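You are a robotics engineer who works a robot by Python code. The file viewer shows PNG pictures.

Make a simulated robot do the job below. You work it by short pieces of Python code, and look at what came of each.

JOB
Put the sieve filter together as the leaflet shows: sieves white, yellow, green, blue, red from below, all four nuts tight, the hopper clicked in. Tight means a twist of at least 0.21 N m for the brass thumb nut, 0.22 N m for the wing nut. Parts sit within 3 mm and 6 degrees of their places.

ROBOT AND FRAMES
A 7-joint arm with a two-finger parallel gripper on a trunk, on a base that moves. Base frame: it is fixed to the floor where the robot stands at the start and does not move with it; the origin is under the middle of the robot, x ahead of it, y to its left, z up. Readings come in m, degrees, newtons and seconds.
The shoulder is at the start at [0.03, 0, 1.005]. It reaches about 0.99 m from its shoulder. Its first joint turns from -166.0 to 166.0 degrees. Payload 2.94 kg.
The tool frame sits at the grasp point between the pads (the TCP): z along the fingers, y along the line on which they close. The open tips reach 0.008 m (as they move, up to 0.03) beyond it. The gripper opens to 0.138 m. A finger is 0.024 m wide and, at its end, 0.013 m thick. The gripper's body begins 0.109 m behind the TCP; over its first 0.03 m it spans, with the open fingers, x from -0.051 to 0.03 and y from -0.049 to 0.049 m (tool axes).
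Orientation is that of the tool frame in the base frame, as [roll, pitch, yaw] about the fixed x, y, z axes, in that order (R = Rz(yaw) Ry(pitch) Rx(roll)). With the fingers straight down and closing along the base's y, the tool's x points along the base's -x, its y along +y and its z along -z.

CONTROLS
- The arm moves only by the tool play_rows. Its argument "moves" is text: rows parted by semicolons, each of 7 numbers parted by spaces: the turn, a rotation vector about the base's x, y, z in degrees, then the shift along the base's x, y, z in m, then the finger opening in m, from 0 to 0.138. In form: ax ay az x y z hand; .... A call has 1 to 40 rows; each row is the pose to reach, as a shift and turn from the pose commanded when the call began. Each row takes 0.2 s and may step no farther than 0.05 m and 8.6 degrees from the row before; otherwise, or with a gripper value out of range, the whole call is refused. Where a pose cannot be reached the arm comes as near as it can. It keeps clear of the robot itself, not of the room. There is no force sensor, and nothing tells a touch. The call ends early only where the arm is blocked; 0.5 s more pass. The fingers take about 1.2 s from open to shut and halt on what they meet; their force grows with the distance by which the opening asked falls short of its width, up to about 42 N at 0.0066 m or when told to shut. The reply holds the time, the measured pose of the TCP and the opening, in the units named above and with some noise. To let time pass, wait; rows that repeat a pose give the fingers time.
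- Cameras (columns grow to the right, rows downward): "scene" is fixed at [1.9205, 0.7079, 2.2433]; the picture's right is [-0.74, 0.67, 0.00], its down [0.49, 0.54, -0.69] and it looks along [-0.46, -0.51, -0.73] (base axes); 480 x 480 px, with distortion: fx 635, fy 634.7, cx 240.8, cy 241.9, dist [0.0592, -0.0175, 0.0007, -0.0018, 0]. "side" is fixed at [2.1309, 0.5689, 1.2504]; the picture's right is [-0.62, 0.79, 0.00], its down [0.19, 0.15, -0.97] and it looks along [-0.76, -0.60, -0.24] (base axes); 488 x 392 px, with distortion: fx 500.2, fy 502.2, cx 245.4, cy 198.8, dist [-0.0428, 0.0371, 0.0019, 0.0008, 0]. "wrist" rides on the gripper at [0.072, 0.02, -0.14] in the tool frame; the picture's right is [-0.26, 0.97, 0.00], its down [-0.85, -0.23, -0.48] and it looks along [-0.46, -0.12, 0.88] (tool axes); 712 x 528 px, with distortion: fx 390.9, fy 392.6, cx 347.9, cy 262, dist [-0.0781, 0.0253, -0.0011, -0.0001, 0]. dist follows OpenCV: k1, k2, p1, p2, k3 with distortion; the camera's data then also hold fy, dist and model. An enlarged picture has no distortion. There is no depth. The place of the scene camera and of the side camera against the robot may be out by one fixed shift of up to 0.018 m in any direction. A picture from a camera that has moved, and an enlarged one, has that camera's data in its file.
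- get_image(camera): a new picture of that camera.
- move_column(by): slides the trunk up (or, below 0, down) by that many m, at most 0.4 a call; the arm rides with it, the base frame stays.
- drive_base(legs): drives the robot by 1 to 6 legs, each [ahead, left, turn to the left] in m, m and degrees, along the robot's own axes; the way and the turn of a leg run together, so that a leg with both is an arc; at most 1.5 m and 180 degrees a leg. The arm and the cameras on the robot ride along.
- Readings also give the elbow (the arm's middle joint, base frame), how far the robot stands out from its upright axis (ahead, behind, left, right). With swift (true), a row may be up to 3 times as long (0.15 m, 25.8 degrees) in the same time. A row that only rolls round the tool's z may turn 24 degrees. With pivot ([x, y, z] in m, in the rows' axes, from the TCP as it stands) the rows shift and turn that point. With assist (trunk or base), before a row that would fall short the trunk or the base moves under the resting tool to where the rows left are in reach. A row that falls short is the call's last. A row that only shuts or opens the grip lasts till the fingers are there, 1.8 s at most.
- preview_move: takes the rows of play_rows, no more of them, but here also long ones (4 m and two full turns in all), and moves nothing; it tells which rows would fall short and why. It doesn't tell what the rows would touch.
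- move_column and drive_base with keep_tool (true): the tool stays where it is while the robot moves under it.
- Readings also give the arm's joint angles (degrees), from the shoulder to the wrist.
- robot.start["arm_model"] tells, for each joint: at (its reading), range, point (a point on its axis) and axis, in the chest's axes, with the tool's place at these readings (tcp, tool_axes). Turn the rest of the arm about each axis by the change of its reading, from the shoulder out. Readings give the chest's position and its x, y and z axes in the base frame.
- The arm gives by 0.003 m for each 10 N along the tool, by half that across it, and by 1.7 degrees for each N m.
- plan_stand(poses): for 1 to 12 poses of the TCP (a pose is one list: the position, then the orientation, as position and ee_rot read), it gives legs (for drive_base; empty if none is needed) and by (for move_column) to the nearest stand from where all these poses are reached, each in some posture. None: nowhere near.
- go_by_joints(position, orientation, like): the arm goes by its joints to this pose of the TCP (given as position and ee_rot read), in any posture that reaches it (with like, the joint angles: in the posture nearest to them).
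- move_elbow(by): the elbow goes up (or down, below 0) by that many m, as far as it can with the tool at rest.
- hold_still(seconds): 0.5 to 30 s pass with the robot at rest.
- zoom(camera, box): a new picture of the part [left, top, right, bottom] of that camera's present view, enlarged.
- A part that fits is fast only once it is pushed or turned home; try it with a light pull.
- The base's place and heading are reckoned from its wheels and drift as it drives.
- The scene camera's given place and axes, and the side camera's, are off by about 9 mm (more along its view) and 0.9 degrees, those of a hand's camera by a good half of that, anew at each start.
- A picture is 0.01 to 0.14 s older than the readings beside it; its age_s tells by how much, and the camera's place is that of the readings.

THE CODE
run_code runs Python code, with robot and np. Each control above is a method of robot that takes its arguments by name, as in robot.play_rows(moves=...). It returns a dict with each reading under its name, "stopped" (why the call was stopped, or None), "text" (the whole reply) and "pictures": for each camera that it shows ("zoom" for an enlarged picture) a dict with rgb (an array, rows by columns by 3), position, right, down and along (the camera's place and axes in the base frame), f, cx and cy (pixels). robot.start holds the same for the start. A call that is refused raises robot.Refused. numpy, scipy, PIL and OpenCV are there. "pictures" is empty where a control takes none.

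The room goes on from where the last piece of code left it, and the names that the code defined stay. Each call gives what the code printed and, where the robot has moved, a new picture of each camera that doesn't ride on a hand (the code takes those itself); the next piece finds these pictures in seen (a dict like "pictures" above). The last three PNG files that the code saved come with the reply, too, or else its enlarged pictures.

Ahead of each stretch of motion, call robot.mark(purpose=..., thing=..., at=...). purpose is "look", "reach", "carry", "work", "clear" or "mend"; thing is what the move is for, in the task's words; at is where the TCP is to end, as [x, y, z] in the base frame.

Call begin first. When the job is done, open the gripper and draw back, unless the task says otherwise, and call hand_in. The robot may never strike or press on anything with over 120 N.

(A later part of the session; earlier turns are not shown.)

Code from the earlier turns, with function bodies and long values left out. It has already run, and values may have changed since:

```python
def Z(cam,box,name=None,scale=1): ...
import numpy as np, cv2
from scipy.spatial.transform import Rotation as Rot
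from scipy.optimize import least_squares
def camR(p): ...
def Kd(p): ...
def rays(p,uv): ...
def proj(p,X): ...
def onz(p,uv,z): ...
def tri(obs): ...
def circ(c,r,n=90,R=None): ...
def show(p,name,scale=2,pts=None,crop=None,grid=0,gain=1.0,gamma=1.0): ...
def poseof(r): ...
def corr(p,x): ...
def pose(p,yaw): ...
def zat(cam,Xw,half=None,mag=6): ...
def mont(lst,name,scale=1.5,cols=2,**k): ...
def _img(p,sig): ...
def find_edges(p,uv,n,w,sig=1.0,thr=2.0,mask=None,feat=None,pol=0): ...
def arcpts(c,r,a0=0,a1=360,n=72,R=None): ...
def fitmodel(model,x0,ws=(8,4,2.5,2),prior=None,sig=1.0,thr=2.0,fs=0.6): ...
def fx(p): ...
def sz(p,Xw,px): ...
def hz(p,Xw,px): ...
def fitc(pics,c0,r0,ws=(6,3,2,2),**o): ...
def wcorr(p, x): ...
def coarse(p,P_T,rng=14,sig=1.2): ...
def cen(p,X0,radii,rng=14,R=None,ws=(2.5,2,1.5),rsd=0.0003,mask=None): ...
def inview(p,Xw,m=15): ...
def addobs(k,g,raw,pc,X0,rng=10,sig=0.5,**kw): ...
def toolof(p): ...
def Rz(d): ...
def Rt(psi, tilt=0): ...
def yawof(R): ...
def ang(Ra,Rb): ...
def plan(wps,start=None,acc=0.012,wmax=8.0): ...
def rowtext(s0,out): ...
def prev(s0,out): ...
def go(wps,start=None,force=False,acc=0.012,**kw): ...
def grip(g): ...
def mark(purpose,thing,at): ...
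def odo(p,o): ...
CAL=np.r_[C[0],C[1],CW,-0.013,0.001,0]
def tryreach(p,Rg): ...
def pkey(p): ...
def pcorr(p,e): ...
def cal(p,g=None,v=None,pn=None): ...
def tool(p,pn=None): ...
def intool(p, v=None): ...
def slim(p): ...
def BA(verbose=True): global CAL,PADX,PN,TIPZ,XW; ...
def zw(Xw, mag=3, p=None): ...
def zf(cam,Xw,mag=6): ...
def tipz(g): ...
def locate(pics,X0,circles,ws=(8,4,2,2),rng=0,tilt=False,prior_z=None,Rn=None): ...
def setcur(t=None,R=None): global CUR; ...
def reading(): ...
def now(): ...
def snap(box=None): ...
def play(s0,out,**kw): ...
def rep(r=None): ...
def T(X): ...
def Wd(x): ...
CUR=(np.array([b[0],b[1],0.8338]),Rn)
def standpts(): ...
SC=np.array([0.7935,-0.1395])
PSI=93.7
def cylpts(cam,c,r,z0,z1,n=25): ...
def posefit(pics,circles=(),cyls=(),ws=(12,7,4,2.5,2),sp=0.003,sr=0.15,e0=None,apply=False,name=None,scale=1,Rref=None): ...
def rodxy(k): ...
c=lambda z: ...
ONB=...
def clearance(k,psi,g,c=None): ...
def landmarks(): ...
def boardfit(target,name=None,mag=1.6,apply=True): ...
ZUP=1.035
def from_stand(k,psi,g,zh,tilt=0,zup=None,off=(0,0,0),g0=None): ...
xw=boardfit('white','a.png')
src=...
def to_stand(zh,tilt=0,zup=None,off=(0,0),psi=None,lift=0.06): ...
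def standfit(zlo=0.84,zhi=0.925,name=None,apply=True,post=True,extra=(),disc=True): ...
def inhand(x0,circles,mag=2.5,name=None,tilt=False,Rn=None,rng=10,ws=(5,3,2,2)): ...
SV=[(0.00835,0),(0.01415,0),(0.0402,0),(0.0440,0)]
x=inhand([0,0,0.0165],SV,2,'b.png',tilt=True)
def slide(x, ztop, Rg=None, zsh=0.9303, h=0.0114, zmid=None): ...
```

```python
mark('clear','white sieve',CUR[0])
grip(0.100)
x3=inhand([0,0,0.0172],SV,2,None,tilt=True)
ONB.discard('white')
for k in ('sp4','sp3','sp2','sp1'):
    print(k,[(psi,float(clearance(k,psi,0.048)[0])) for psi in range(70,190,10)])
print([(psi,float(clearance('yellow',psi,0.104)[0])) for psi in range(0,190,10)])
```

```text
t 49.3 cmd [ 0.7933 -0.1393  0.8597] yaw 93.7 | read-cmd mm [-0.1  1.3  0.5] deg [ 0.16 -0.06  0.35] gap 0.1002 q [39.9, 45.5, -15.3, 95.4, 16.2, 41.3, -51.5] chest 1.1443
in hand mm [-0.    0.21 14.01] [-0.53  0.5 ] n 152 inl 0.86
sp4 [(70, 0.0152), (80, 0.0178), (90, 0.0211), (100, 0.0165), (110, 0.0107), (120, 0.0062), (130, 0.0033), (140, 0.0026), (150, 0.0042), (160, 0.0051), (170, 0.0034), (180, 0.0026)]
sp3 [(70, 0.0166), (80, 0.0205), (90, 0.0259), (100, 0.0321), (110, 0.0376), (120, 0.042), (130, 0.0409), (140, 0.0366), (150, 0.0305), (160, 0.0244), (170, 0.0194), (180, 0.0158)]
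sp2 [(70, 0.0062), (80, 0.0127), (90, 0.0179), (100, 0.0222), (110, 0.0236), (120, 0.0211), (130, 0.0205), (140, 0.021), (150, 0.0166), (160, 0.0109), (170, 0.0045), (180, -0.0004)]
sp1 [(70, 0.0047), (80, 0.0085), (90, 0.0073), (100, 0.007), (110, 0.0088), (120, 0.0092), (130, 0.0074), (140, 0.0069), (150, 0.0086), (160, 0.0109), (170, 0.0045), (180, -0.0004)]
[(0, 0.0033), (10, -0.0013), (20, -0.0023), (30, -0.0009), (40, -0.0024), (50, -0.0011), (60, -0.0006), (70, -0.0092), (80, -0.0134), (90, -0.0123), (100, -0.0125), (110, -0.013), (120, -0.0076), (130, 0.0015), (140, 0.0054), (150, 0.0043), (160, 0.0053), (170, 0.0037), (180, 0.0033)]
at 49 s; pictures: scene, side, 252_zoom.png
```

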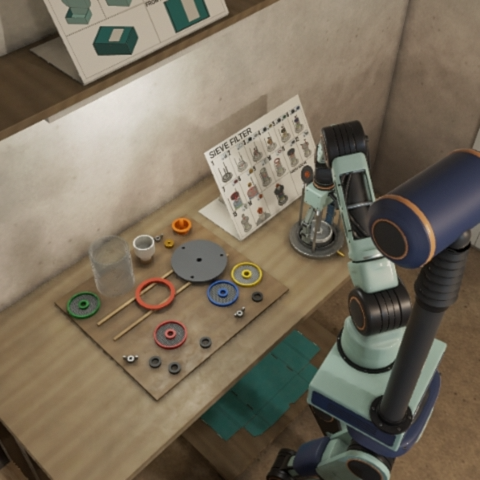

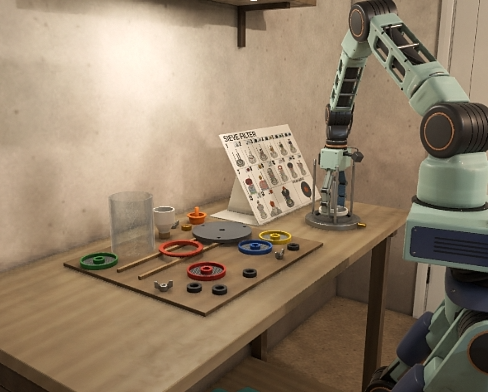

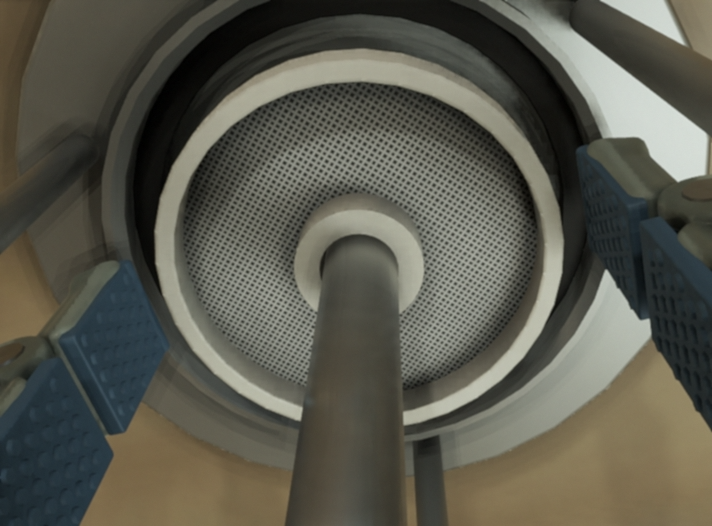

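```python
mark('reach','spacer',[XW['sp4'][0],XW['sp4'][1],0.84])
go(from_stand('sp4',PSI,0.048,0.90))
xs=boardfit('sp4','a.png',mag=2)
def stackfit(z0,circles=None,name=None):
    ps=[cal(zf('side',c(z0))),cal(zf('scene',c(z0)))]
    x,i=locate(ps,c(z0),circles or [(0.0402,0),(0.0440,0),(0.01415,0)],ws=(5,3,2,2),tilt=True)
    print('stack top',x[:3],'off mm',np.round((x[:2]-SC)*1e3,2),'tilt',np.round(np.degrees(x[3:]),2),i['n'],round(i['inl'],2))
    if name: mont([show(p,None,1.5,pts=i['pts']) for p in ps],name)
    return x
stackfit(0.8445,name='b.png')
```

```text
t 53.1 cmd [ 1.0925 -0.0884  0.9   ] yaw 93.7 | read-cmd mm [0.3 2.4 1.3] deg [0.05 0.36 0.38] gap 0.0484 q [5.9, 24.3, -11.8, 126.4, 8.9, 30.1, -12.9] chest 1.1447
posefit mm [ 0.58 -0.13 -0.4 ] deg [-0.1   0.25  0.4 ] n 756 inl 0.94
sp4 at [ 1.0925 -0.0885  0.8167] moved mm [ 0.02 -0.07  0.  ] [0.0098 0.0161] 1.0
stack top [ 0.7929 -0.1386  0.8436] off mm [-0.6   0.91] tilt [-0.1  -0.04] 271 0.8
at 53 s; pictures: scene, side, a.png, b.png
```

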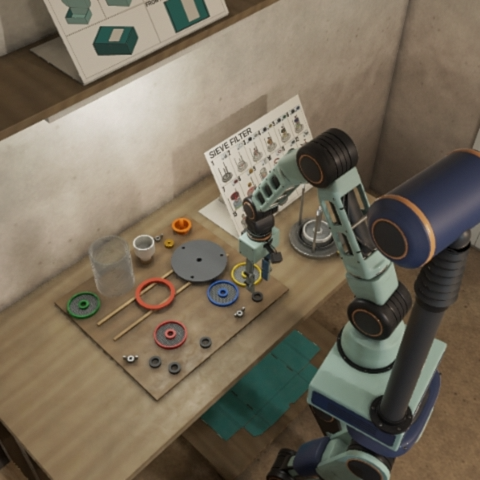

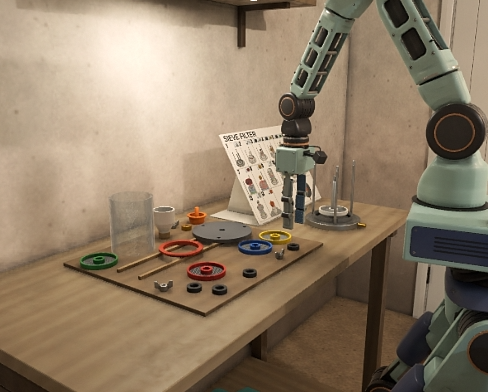

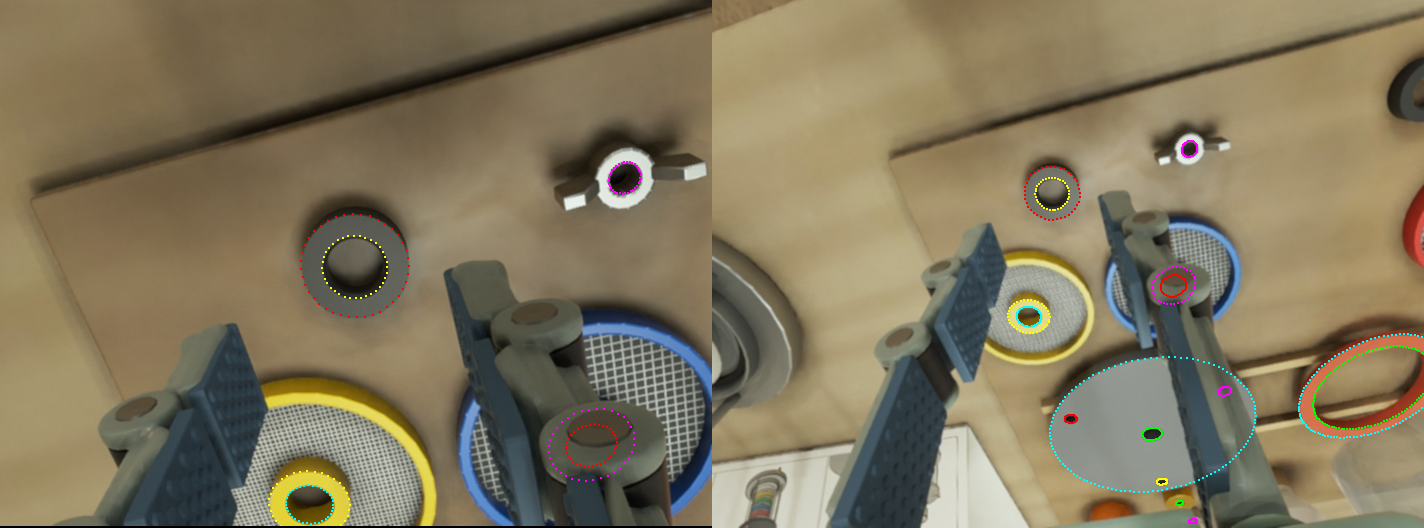

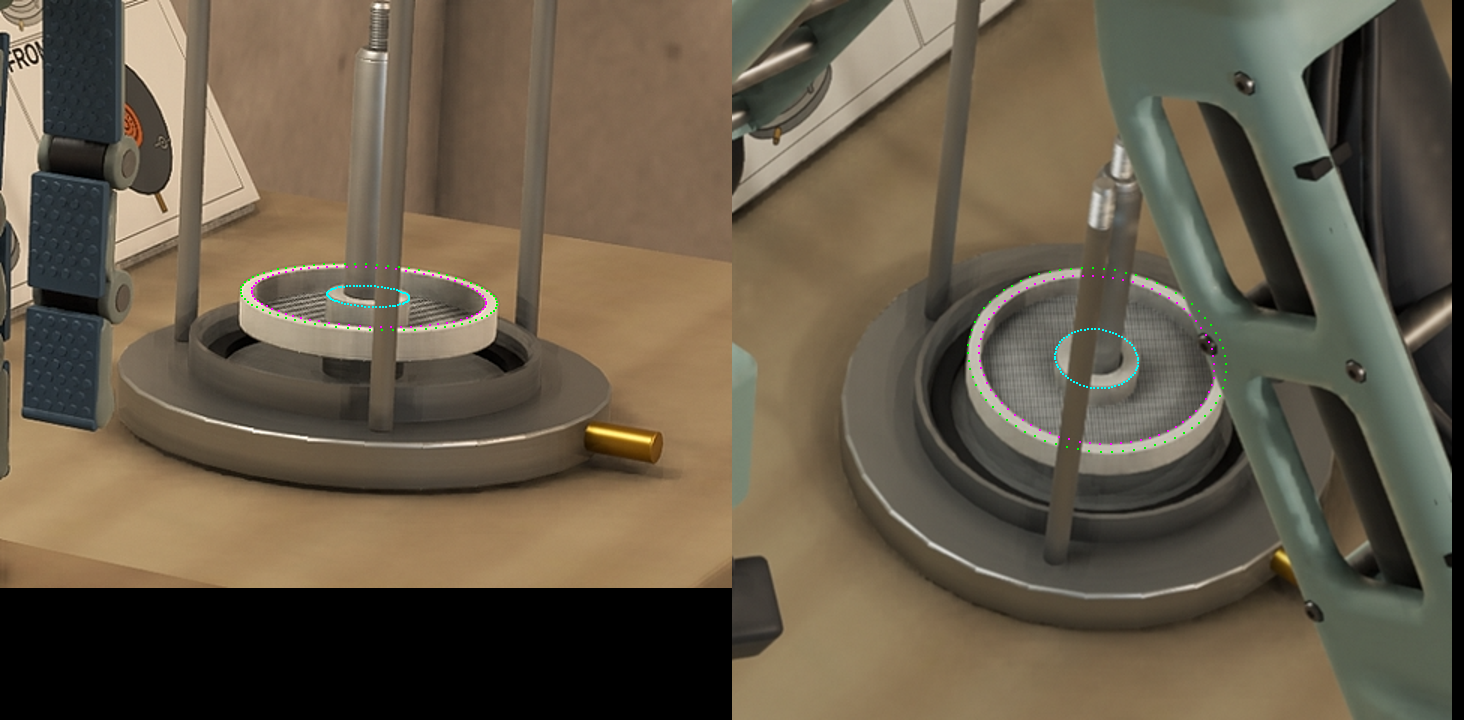

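```python
def standfit(zlo=0.84,zhi=0.925,name=None,apply=True,post=True,extra=(),disc=True,tips='ABC'):
    w=snap(); p=zw(np.r_[SC,CUR[0][2]-0.02],1.4,w); c=lambda z: np.r_[SC,z]
    circles=([(c(0.8163),0.0844,PSI-70,PSI+70),(c(0.8285),0.0603,PSI-50,PSI+50)] if disc else [])+list(extra)
    cyls=[(rodxy(k),0.00395,0.83,0.97) for k in 'BC']+[(rodxy('A'),0.00395,0.93,0.97)]+([(SC,0.0075,zlo,zhi)] if post else [])
    res=posefit([p,w],circles=circles,cyls=cyls,ws=(10,6,4,2.5,2),Rref=reading()[1],sr=0.1)
    e0=np.r_[res[0]-CUR[0],np.radians(ang(CUR[1],res[1]))]
    ps=[p,w]
    for k in tips:
        X_=np.r_[rodxy(k),0.9907]
        if inview(cal(w),X_,10): circles.append((X_,0.003)); ps.append(zw(X_,4,w))
    if len(ps)>2: res=posefit(ps[2:]+[p],circles=circles,cyls=cyls,ws=(8,5,3,2),name=name,Rref=reading()[1],sr=0.1,e0=e0,scale=0.8)
    if apply: setcur(res[0],Rot.from_rotvec(0.7*np.radians(ang(CUR[1],res[1]))).as_matrix()@CUR[1])
    return res
SPC=[(0.00975,0),(0.0161,0)]
go([dict(p=[xs[0],xs[1],0.865],R=Rt(PSI),v=0.03,b=0.01),dict(p=[xs[0],xs[1],0.839],v=0.014)])
grip(0.028)
x=inhand([0,0,0.0223],SPC,4,'b.png')
```

```text
t 54.5 cmd [ 1.0925 -0.0885  0.839 ] yaw 93.7 | read-cmd mm [-1.   0.8  0.9] deg [ 0.29 -0.25  0.1 ] gap 0.0484 q [10.1, 33.4, -7.8, 126.2, 12.5, 21.3, -16.3] chest 1.1447
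t 55.0 cmd [ 1.0925 -0.0885  0.839 ] yaw 93.7 | read-cmd mm [-0.8  0.8  0.9] deg [ 0.27 -0.26  0.11] gap 0.0322 q [10.1, 33.5, -7.8, 126.1, 12.5, 21.3, -16.4] chest 1.1447
in hand mm [ 0.36  0.21 20.6 ] [] n 126 inl 1.00
at 55 s; pictures: scene, side, b.png
```

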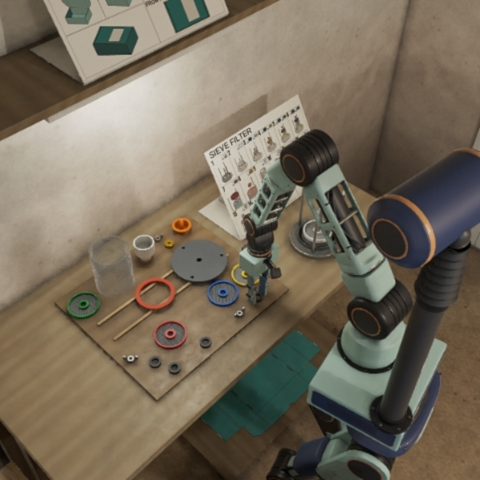

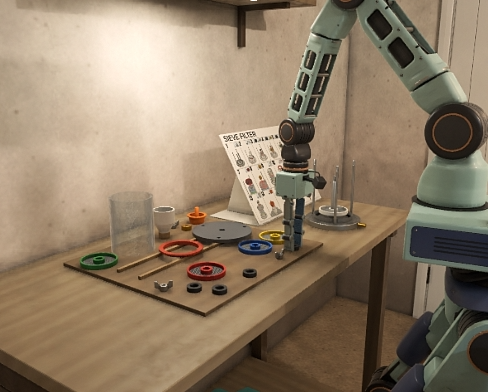

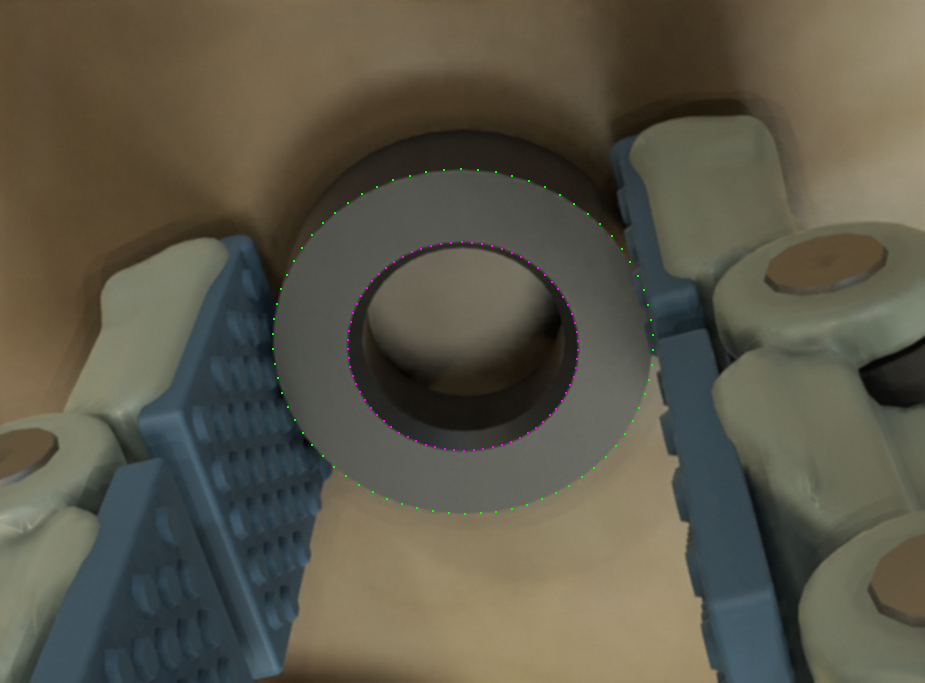

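```python
SPC=[(0.0098,0),(0.01618,0)]
mark('carry','spacer',[SC[0],SC[1],0.876])
go(to_stand(0.992,zup=1.04))
res=standfit(zlo=0.85,zhi=0.90,name='a.png',extra=[(c(0.8436),0.0440,PSI-80,PSI+80)])
x=inhand([0,0,0.0215],SPC,4,None)
print('hole - post mm',(Wd(x[:3])[:2]-SC)*1e3)
```

```text
t 58.5 cmd [ 0.7935 -0.1395  0.992 ] yaw 93.7 | read-cmd mm [0.  2.7 0.5] deg [ 0.14 -0.28  0.03] gap 0.0322 q [38.0, 33.2, -18.3, 91.9, 11.9, 57.0, -48.1] chest 1.1447
posefit mm [-1.13  0.74  0.01] deg [-0.09 -0.59  0.  ] n 836 inl 0.90
posefit mm [-0.97  0.66 -1.43] deg [ 0.02 -0.48 -0.14] n 663 inl 0.90
in hand mm [-0.15  0.03 21.71] [] n 113 inl 0.90
hole - post mm [-0.8014  0.5221]
at 58 s; pictures: scene, side, a.png
```

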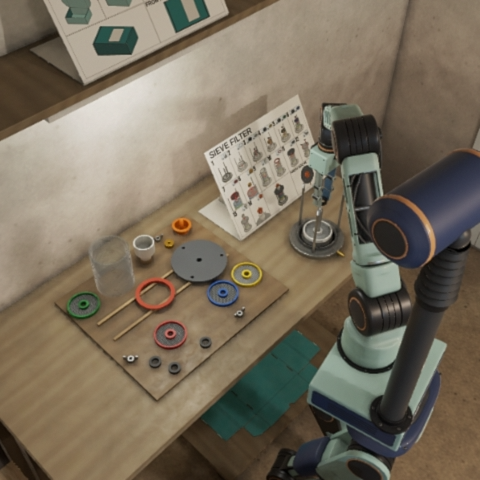

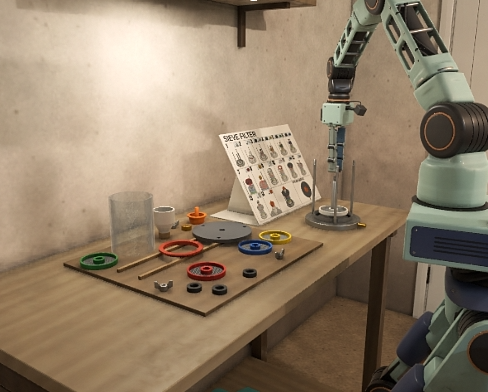

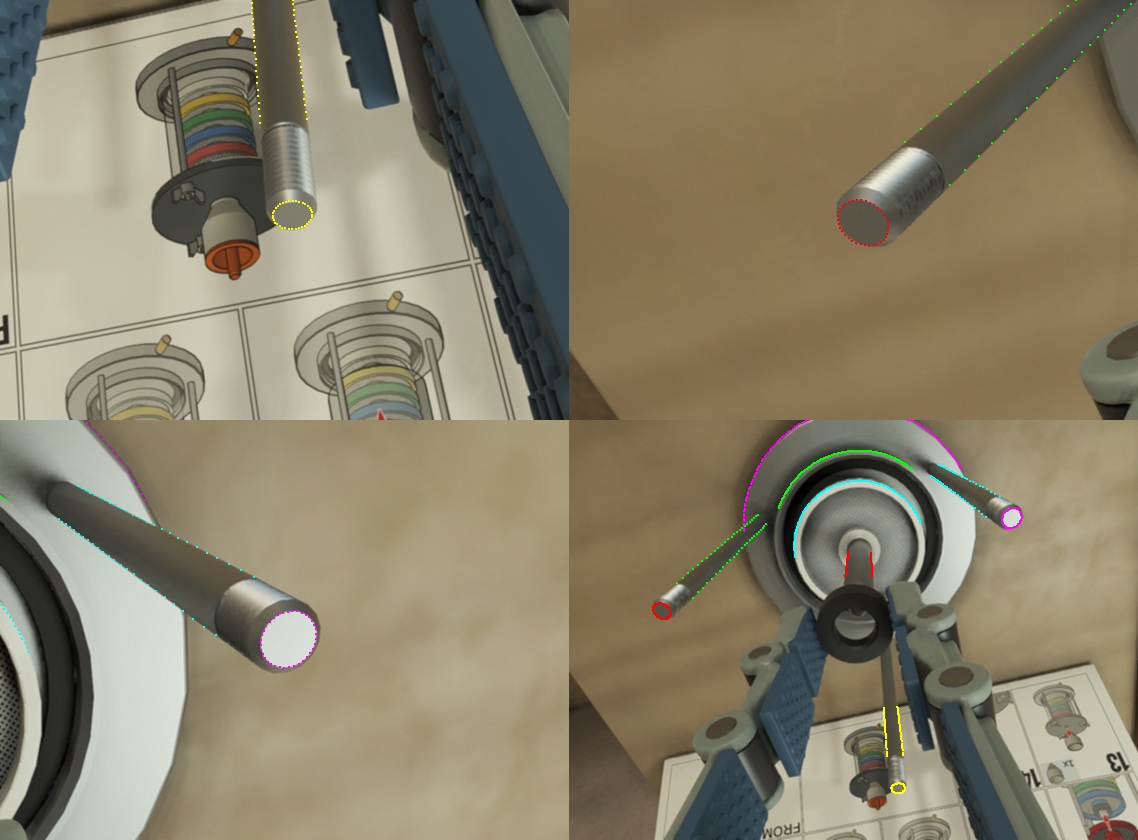

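```python
go(slide(x,0.8436+0.010+0.0005,h=0.010))
x2=inhand([0,0,0.0215],SPC,4,None)
mark('clear','spacer',CUR[0])
grip(0.046)
x3=inhand([0,0,0.0215],SPC,4,'a.png')
ONB.discard('sp4')
print([(psi,float(clearance('yellow',psi,0.102)[0])) for psi in range(100,230,10)])
show(zf('side',c(0.85),6),'c.png',1.5)
```

```text
t 60.7 cmd [ 0.7935 -0.1394  0.8758] yaw 93.7 | read-cmd mm [1.5 0.9 2.6] deg [0.13 0.51 0.18] gap 0.0322 q [38.8, 43.5, -16.4, 95.7, 15.9, 42.9, -50.7] chest 1.1442
in hand mm [-0.22  0.03 21.91] [] n 91 inl 0.93
t 61.5 cmd [ 0.7935 -0.1394  0.8758] yaw 93.7 | read-cmd mm [1.1 1.2 2.8] deg [0.1  0.51 0.18] gap 0.0461 q [38.8, 43.5, -16.4, 95.7, 15.9, 42.9, -50.7] chest 1.1442
in hand mm [-0.66  0.05 23.91] [] n 96 inl 0.96
[(100, -0.0115), (110, -0.0121), (120, -0.007), (130, 0.0018), (140, 0.0125), (150, 0.0233), (160, 0.0206), (170, 0.0113), (180, 0.004), (190, -0.0004), (200, -0.0013), (210, 0.0001), (220, -0.0014)]
at 62 s; pictures: scene, side, a.png, c.png
```

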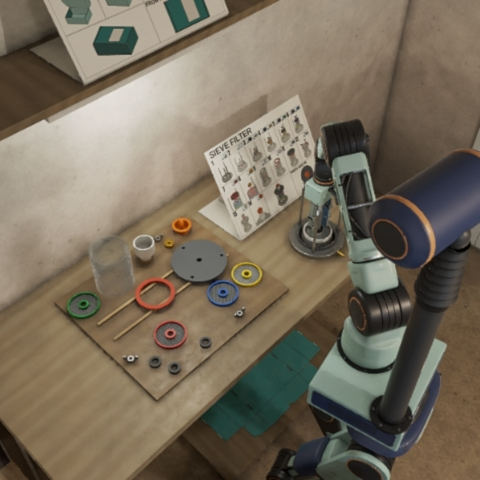

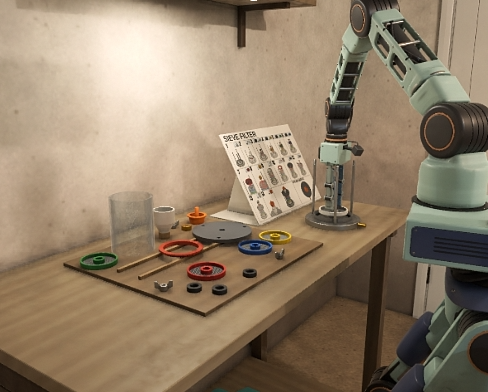

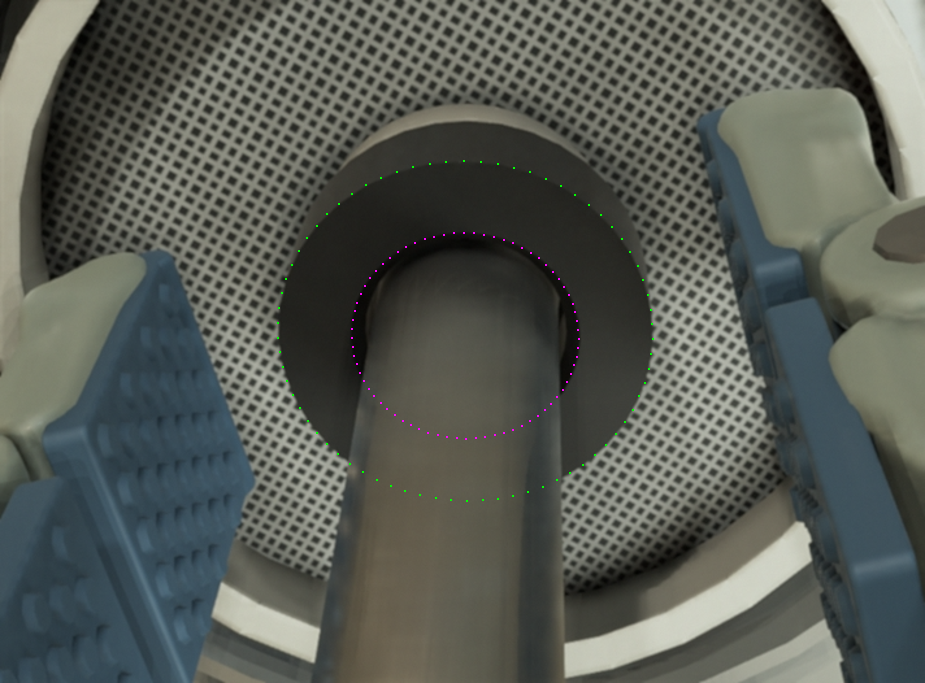

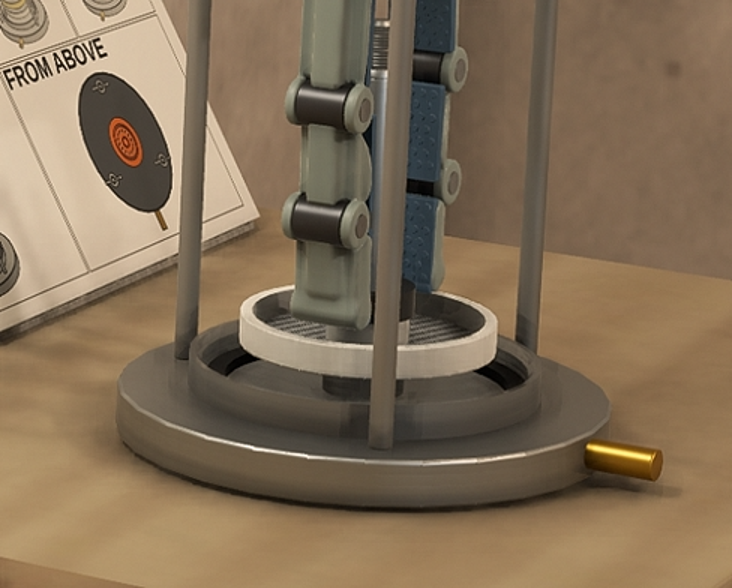

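```python
def fetch(k,psi,kind):
    nm=k+' sieve' if kind=='sv' else 'spacer'
    g0,g1,zg,zin,circs,mag=(0.102,0.084,0.8356,0.0167,SV,2) if kind=='sv' else (0.048,0.028,0.8395,0.0225,SPC,4)
    mark('reach',nm,[XW[k][0],XW[k][1],zg])
    go(from_stand(k,psi,g0,zg+0.06))
    X_=boardfit(k,None,mag=1.6 if kind=='sv' else 2)
    assert np.linalg.norm(X_-XW[k])<0.003
    stackfit(TOP)
    go([dict(p=[X_[0],X_[1],zg+0.025],R=Rt(psi),v=0.03,b=0.01),dict(p=[X_[0],X_[1],zg],v=0.014)])
    r=grip(g1); assert abs(r['finger_gap']-g1-0.004)<0.002
    x=inhand([0,0,zin],circs,mag,None,tilt=(kind=='sv')); assert np.linalg.norm(x[:3]-[0,0,zin])<0.004
    ONB.discard(k)
    mark('carry',nm,[SC[0],SC[1],TOP+0.035])
    go(to_stand(0.985 if kind=='sv' else 0.992,zup=1.04))
    standfit(zlo=TOP+0.015,zhi=max(TOP+0.02,0.90),post=(kind!='sv'),name='a.png')
    x=inhand(x[:3],circs,mag,'b.png',tilt=(kind=='sv'))
    print('hole - post mm',(Wd(x[:3])[:2]-SC)*1e3)
    return x
def place(x,kind,nm,Rg=None,Rn=None):
    global TOP
    zt=TOP+(0.022 if kind=='sv' else 0.010)
    circs,mag=(SV,2) if kind=='sv' else (SPC,4)
    go(slide(x,zt-0.0006,h=0.012 if kind=='sv' else 0.010,Rg=Rg))
    x2=inhand(x[:3],circs,mag,None,tilt=(kind=='sv'),Rn=Rn); assert np.linalg.norm(x2[:3]-x[:3])<0.003
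    mark('clear',nm,CUR[0])
    grip(0.100 if kind=='sv' else 0.046)
    x3=inhand(x[:3],circs,mag,'a.png',tilt=(kind=='sv'),Rn=Rn)
    show(zf('side',c(zt),6),'c.png',1.5)
    if kind=='sv': TOP=zt
TOP=0.8436
x=fetch('yellow',148,'sv')
```

```text
t 65.4 cmd [ 1.0602 -0.1696  0.8956] yaw 148.0 | read-cmd mm [1.7 1.2 3. ] deg [-0.1   0.31 -0.01] gap 0.102 q [16.7, 32.9, -4.2, 110.1, 3.2, 37.0, -65.1] chest 1.1448
posefit mm [ 1.43 -1.19  0.89] deg [-0.09  0.24  0.02] n 1066 inl 0.95
yellow at [ 1.0602 -0.1696  0.8189] moved mm [0.05 0.   0.  ] [0.0084 0.0142] 1.0
stack top [ 0.7933 -0.1383  0.8437] off mm [-0.2   1.16] tilt [-0.05 -0.1 ] 237 0.84
t 66.7 cmd [ 1.0602 -0.1696  0.8356] yaw 148.0 | read-cmd mm [-1.1  2.8  1.7] deg [-0.12  0.24 -0.06] gap 0.102 q [17.8, 40.4, -3.2, 110.1, 3.5, 29.5, -65.6] chest 1.1448
t 67.2 cmd [ 1.0602 -0.1696  0.8356] yaw 148.0 | read-cmd mm [-1.1  2.7  1.7] deg [-0.11  0.23 -0.05] gap 0.0867 q [17.8, 40.4, -3.2, 110.1, 3.5, 29.5, -65.6] chest 1.1448
in hand mm [-0.26  0.07 16.65] [-0.43  0.67] n 207 inl 0.90
t 70.9 cmd [ 0.7935 -0.1395  0.985 ] yaw 93.7 | read-cmd mm [-1.1  3.1  0.1] deg [0.1  0.2  0.28] gap 0.0867 q [36.2, 33.9, -20.7, 92.5, 13.4, 56.1, -49.5] chest 1.1445
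posefit mm [-1.91  1.21  1.42] deg [-0.09 -0.21  0.27] n 652 inl 0.94
posefit mm [-2.33  1.39  1.97] deg [-0.13 -0.33  0.49] n 504 inl 0.89
in hand mm [-0.39  0.03 17.15] [-0.77  0.55] n 201 inl 0.83
hole - post mm [-2.1991  0.9724]
at 71 s; pictures: scene, side, a.png, b.png
```

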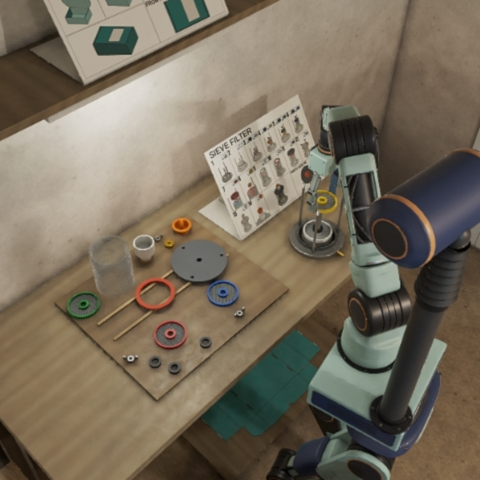

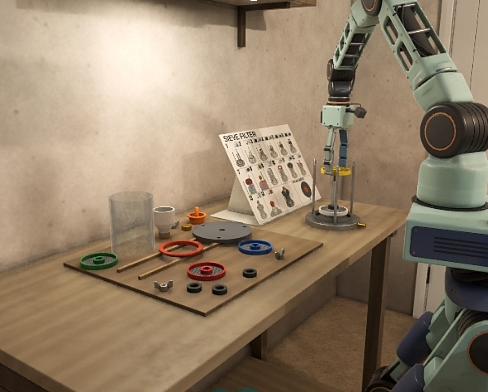

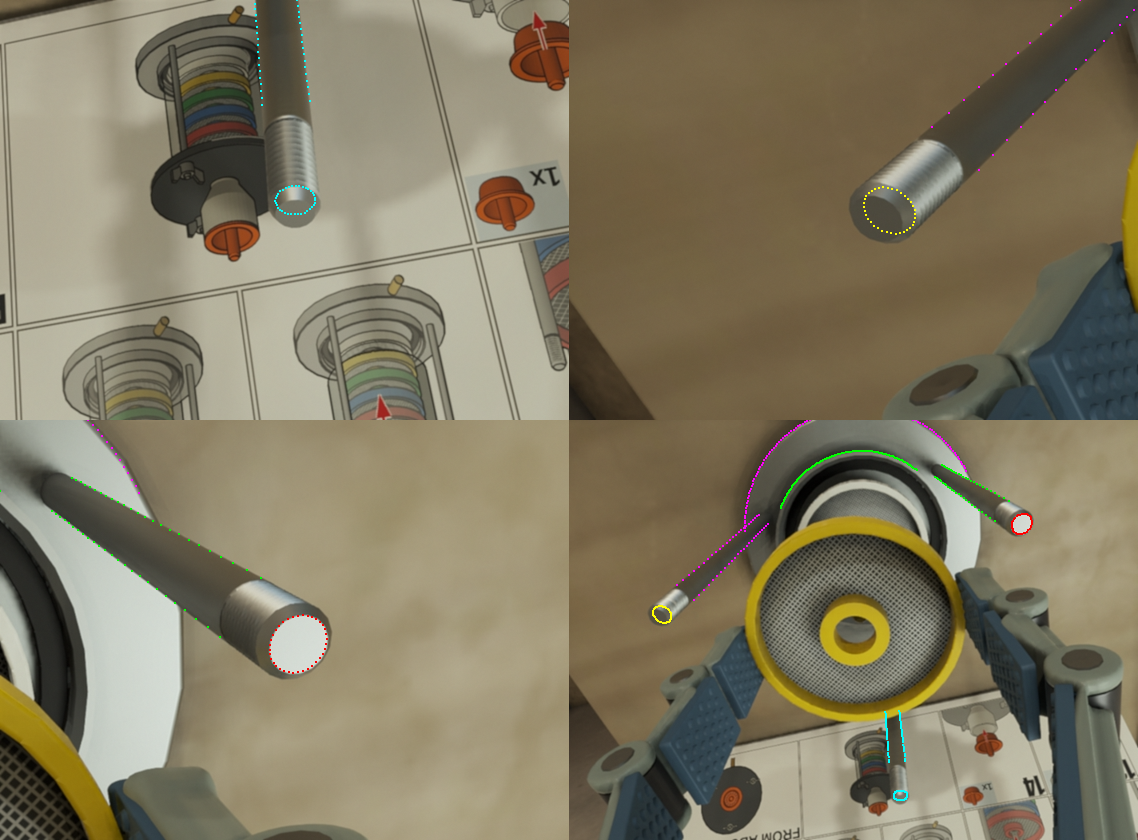

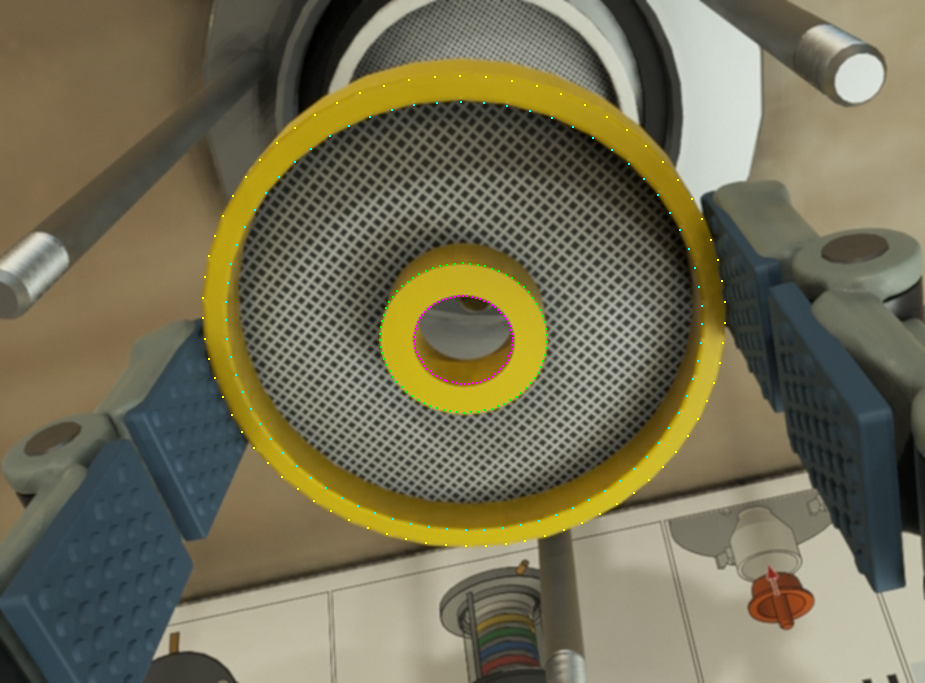

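```python
def tipuv(p,pc,X_,rng=22,r=0.003,r2=0.0039):
    off=coarse(pc,[arcpts(X_,r,n=48),arcpts(X_,r,n=48),arcpts(X_-[0,0,0.001],r2,n=48)],rng)
    X0=onz(pc,proj(pc,X_)+off,X_[2])[0]
    u,i=cen(pc,X0,[r],rng=0,ws=(2.5,2,2),rsd=0.0001)
    return u,i
def standfit(zlo=0.84,zhi=0.925,name=None,apply=True,post=True,extra=(),disc=True,tips='ABC',free=False,ztip=0.9907):
    w=snap(); p=zw(np.r_[SC,CUR[0][2]-0.02],1.4,w); c=lambda z: np.r_[SC,z]
    circles=([(c(0.8163),0.0844,PSI-70,PSI+70),(c(0.8285),0.0603,PSI-50,PSI+50)] if disc else [])+list(extra)
    cyls=[(rodxy(k),0.00395,0.83,0.97) for k in 'BC']+[(rodxy('A'),0.00395,0.93,0.97)]+([(SC,0.0075,zlo,zhi)] if post else [])
    Rr=reading()[1]
    res=posefit([p,w],circles=circles,cyls=cyls,ws=(10,6,4,2.5,2),Rref=Rr,sr=0.1)
    e0=np.r_[res[0]-CUR[0],np.radians(ang(CUR[1],res[1]))]
    ob=[]
    for k in tips:
        X_=np.r_[rodxy(k),ztip]
        if inview(cal(w),X_,10):
            q=zw(X_,4,w); pc=wcorr(pcorr(q,e0),CAL[12:18]); u,i=tipuv(q,pc,X_)
            if i['inl']>0.75 and i['n']>30: ob.append((k,q,u,X_))
    if len(ob)>=2:
        rr=(e0[3:]+np.radians(ang(CUR[1],Rr)))/2
        f=lambda e:np.r_[np.concatenate([(proj(wcorr(pcorr(q,e),CAL[12:18]),X_)[0]-u)/1.5 for k,q,u,X_ in ob]),(e[:3]-e0[:3])/[0.0006,0.0006,0.002],(e[3:]-rr)/np.radians(0.15)]
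        s=least_squares(f,e0); e=s.x; res=toolof(pcorr(w,e))
        print('tips',[o[0] for o in ob],'mm',np.round(e[:3]*1e3,2),'deg',np.round(np.degrees(e[3:]),2),'res',np.round(s.fun[:2*len(ob)]*1.5,1))
        if name: mont([show(wcorr(pcorr(q,e),CAL[12:18]),None,0.7,pts=[circ(X_,0.003,40),u[None]]) for k,q,u,X_ in ob]+[show(p,None,0.7)],name)
        STV.append((ob,e,Rr))
    if apply: setcur(res[0],Rot.from_rotvec(0.7*np.radians(ang(CUR[1],res[1]))).as_matrix()@CUR[1])
    return res
STV=[]
standfit(post=False,name='a.png')
print('hole - post mm',(Wd(x[:3])[:2]-SC)*1e3)
```

```text
posefit mm [ 0.45 -0.18 -0.1 ] deg [ 0.01  0.01 -0.09] n 645 inl 0.94
tips ['A', 'B', 'C'] mm [ 0.54 -0.25 -2.44] deg [ 0.17  0.2  -0.16] res [-0.2 -0.6 -0.1 -0.1  0.3  0.4]
hole - post mm [-1.6983  0.7527]
at 71 s; pictures: a.png
```

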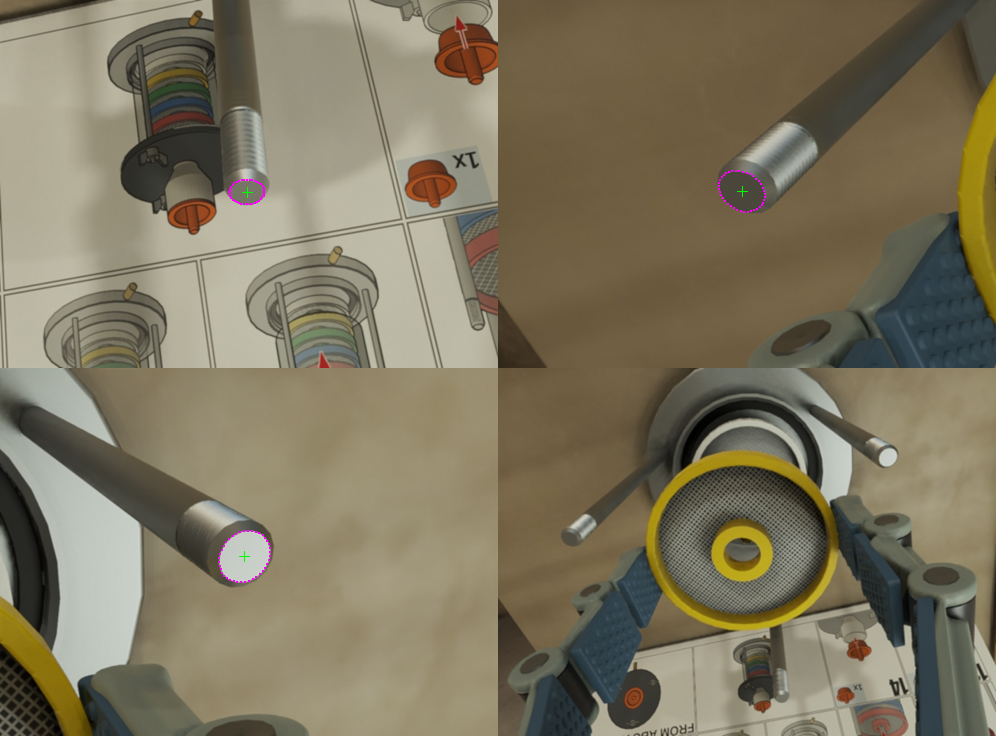

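```python
RR=0.0695
setcur(CUR[0]+[0,0,0.0007])
place(x,'sv','yellow sieve')
```

```text
t 73.0 cmd [ 0.7934 -0.1391  0.8822] yaw 93.7 | read-cmd mm [0.5 1.8 1.6] deg [ 0.17  0.19 -0.05] gap 0.0867 q [38.3, 43.1, -17.3, 95.6, 16.7, 43.9, -51.1] chest 1.1447
in hand mm [-0.49  0.06 17.49] [-0.25  0.34] n 180 inl 0.90
t 73.6 cmd [ 0.7934 -0.1391  0.8822] yaw 93.7 | read-cmd mm [2.5 1.  0.2] deg [ 0.12  0.18 -0.18] gap 0.1003 q [38.2, 43.2, -17.3, 95.6, 16.7, 43.7, -51.0] chest 1.1445
in hand mm [ 0.14 -0.73 15.61] [-0.4   0.74] n 176 inl 0.90
at 74 s; pictures: scene, side, a.png, c.png
```

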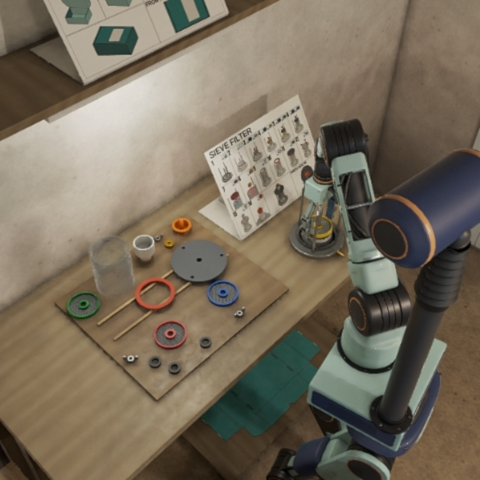

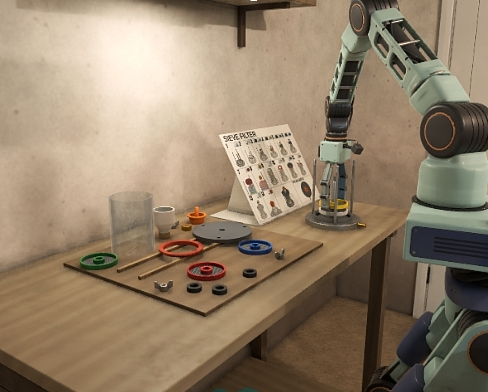

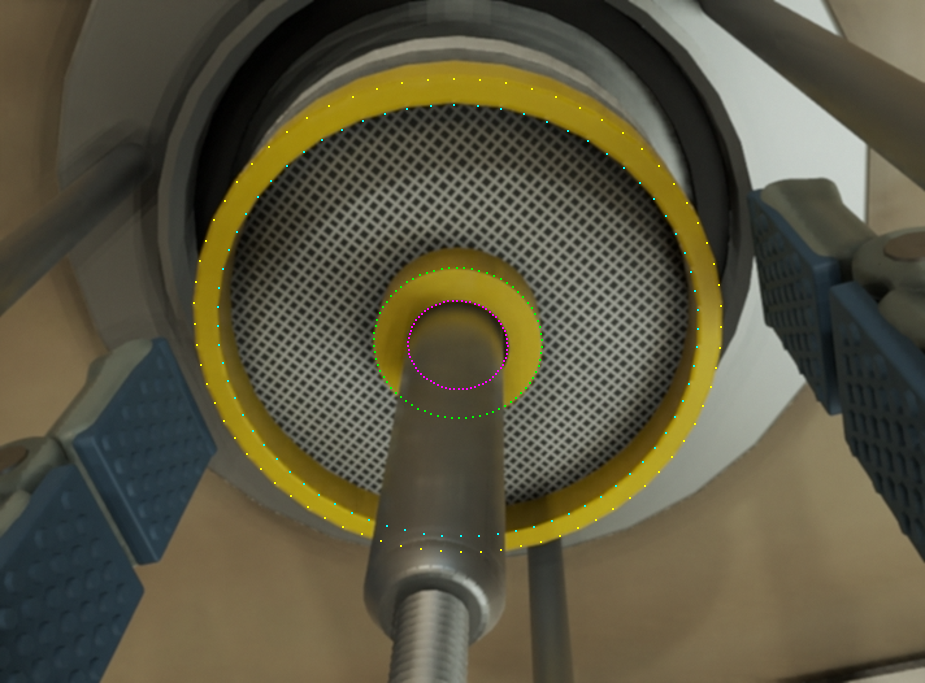

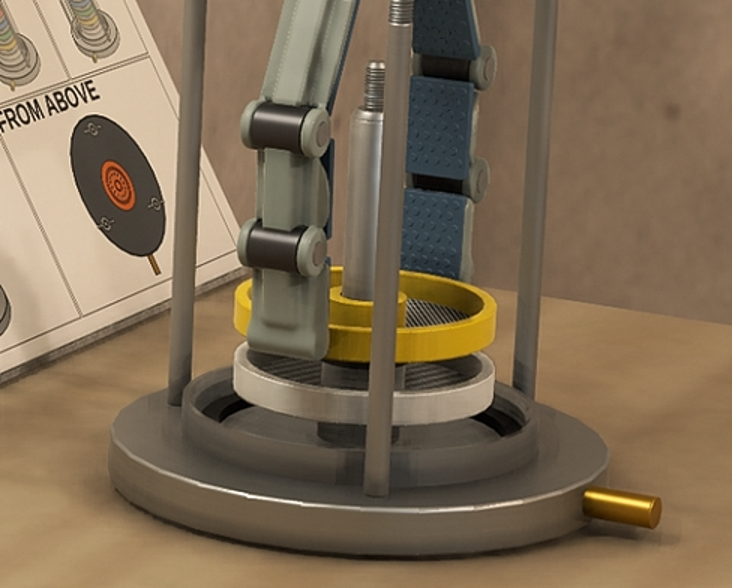

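```python
def slide(x,ztop,Rg=None,zsh=0.9303,h=0.0114,zmid=None):
    Rg=Rt(PSI) if Rg is None else Rg; o=Rg@x[:3]; z0=Wd(x[:3])[2]
    P=lambda z: np.r_[SC+np.array([-0.005,0.002])*(z0-z),z]-o
    w=[dict(p=P(z0-0.006),R=Rg,v=0.008,b=0.002),dict(p=P(zsh+h+0.004),v=0.015,b=0)]
    if ztop<zsh+h-0.02: w+=[dict(p=P(zsh+h-0.006),v=0.007,b=0),dict(p=P(ztop+0.006),v=0.022,b=0),dict(p=P(ztop),v=0.006)]
    else: w+=[dict(p=P(ztop),v=0.006)]
    return w
x=fetch('sp3',105,'sp')
assert np.linalg.norm(Wd(x[:3])[:2]-SC)<0.004
place(x,'sp','spacer')
print([(psi,float(clearance('green',psi,0.102)[0]),clearance('green',psi,0.102)[1]) for psi in range(90,200,10)])
for psi in (110,120,130,140,150):
    for tl in (14,16,18,20,22):
        tx=tryreach(XW['green']+[0,0,0.017],Rt(psi,tl)); tx2=tryreach(XW['green']+[0,0,0.07],Rt(psi,tl))
        if tx.startswith('every') and tx2.startswith('every'): print(psi,'ok at',tl); break
```

```text
t 78.2 cmd [ 1.3021 -0.0677  0.8995] yaw 105.0 | read-cmd mm [1.1 3.2 0.5] deg [0.07 0.46 0.01] gap 0.0475 q [-17.9, 27.4, -4.3, 120.0, 2.9, 33.0, 12.3] chest 1.1446
posefit mm [ 2.39  0.6  -0.27] deg [-0.03  0.35  0.04] n 896 inl 0.90
sp3 at [ 1.3021 -0.0678  0.8167] moved mm [ 0.02 -0.1   0.  ] [0.0098 0.0161] 1.0
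stack top [ 0.7939 -0.1391  0.8661] off mm [0.36 0.41] tilt [ 0.57 -0.81] 191 0.76
t 79.8 cmd [ 1.3021 -0.0678  0.8395] yaw 105.0 | read-cmd mm [-1.5  2.1  1. ] deg [0.19 0.06 0.04] gap 0.0475 q [-15.9, 35.6, -2.9, 120.1, 4.0, 24.5, 10.7] chest 1.1446
t 80.9 cmd [ 1.3021 -0.0678  0.8395] yaw 105.0 | read-cmd mm [-1.2  2.2  1.1] deg [0.18 0.05 0.04] gap 0.0312 q [-16.0, 35.5, -2.9, 120.2, 4.0, 24.5, 10.7] chest 1.1446
in hand mm [-0.33  0.02 23.02] [] n 129 inl 0.95
t 85.3 cmd [ 0.7935 -0.1395  0.992 ] yaw 93.7 | read-cmd mm [-2.1 -0.3  0.6] deg [ 0.16  0.08 -0.05] gap 0.0312 q [37.6, 33.4, -18.5, 91.5, 11.8, 57.0, -47.6] chest 1.1446
posefit mm [-1.63 -2.33 -9.63] deg [ 0.74 -0.22 -0.41] n 555 inl 0.82
in hand mm [-0.33  0.05 22.89] [] n 104 inl 0.82
hole - post mm [-1.4933 -2.4494]
t 87.2 cmd [ 0.793  -0.139   0.8979] yaw 93.7 | read-cmd mm [ 0.1  2.1 10.4] deg [-0.68 -0.07 -0.11] gap 0.0312 q [39.8, 39.9, -15.9, 95.9, 14.8, 45.7, -50.4] chest 1.1446
in hand mm [-0.16  0.24 21.92] [] n 89 inl 0.92
t 87.8 cmd [ 0.793  -0.139   0.8979] yaw 93.7 | read-cmd mm [-0.6  3.3  9.9] deg [-0.52  0.11  0.13] gap 0.0458 q [39.6, 40.0, -16.0, 96.0, 14.5, 45.6, -50.4] chest 1.1446
in hand mm [-0.43  1.29 23.17] [] n 38 inl 0.71
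[(90, -0.0076, 'tube'), (100, -0.0076, 'tube'), (110, -0.0086, 'tube'), (120, -0.0051, 'tube'), (130, 0.0022, 'tube'), (140, 0.0119, 'tube'), (150, 0.0228, 'tube'), (160, 0.0328, 'tube'), (170, 0.042, 'tube'), (180, 0.0512, 'tube'), (190, 0.0518, 'tube')]
110 ok at 14
120 ok at 14
130 ok at 14
140 ok at 16
150 ok at 16
at 88 s; pictures: scene, side, b.png, a.png, c.png
```

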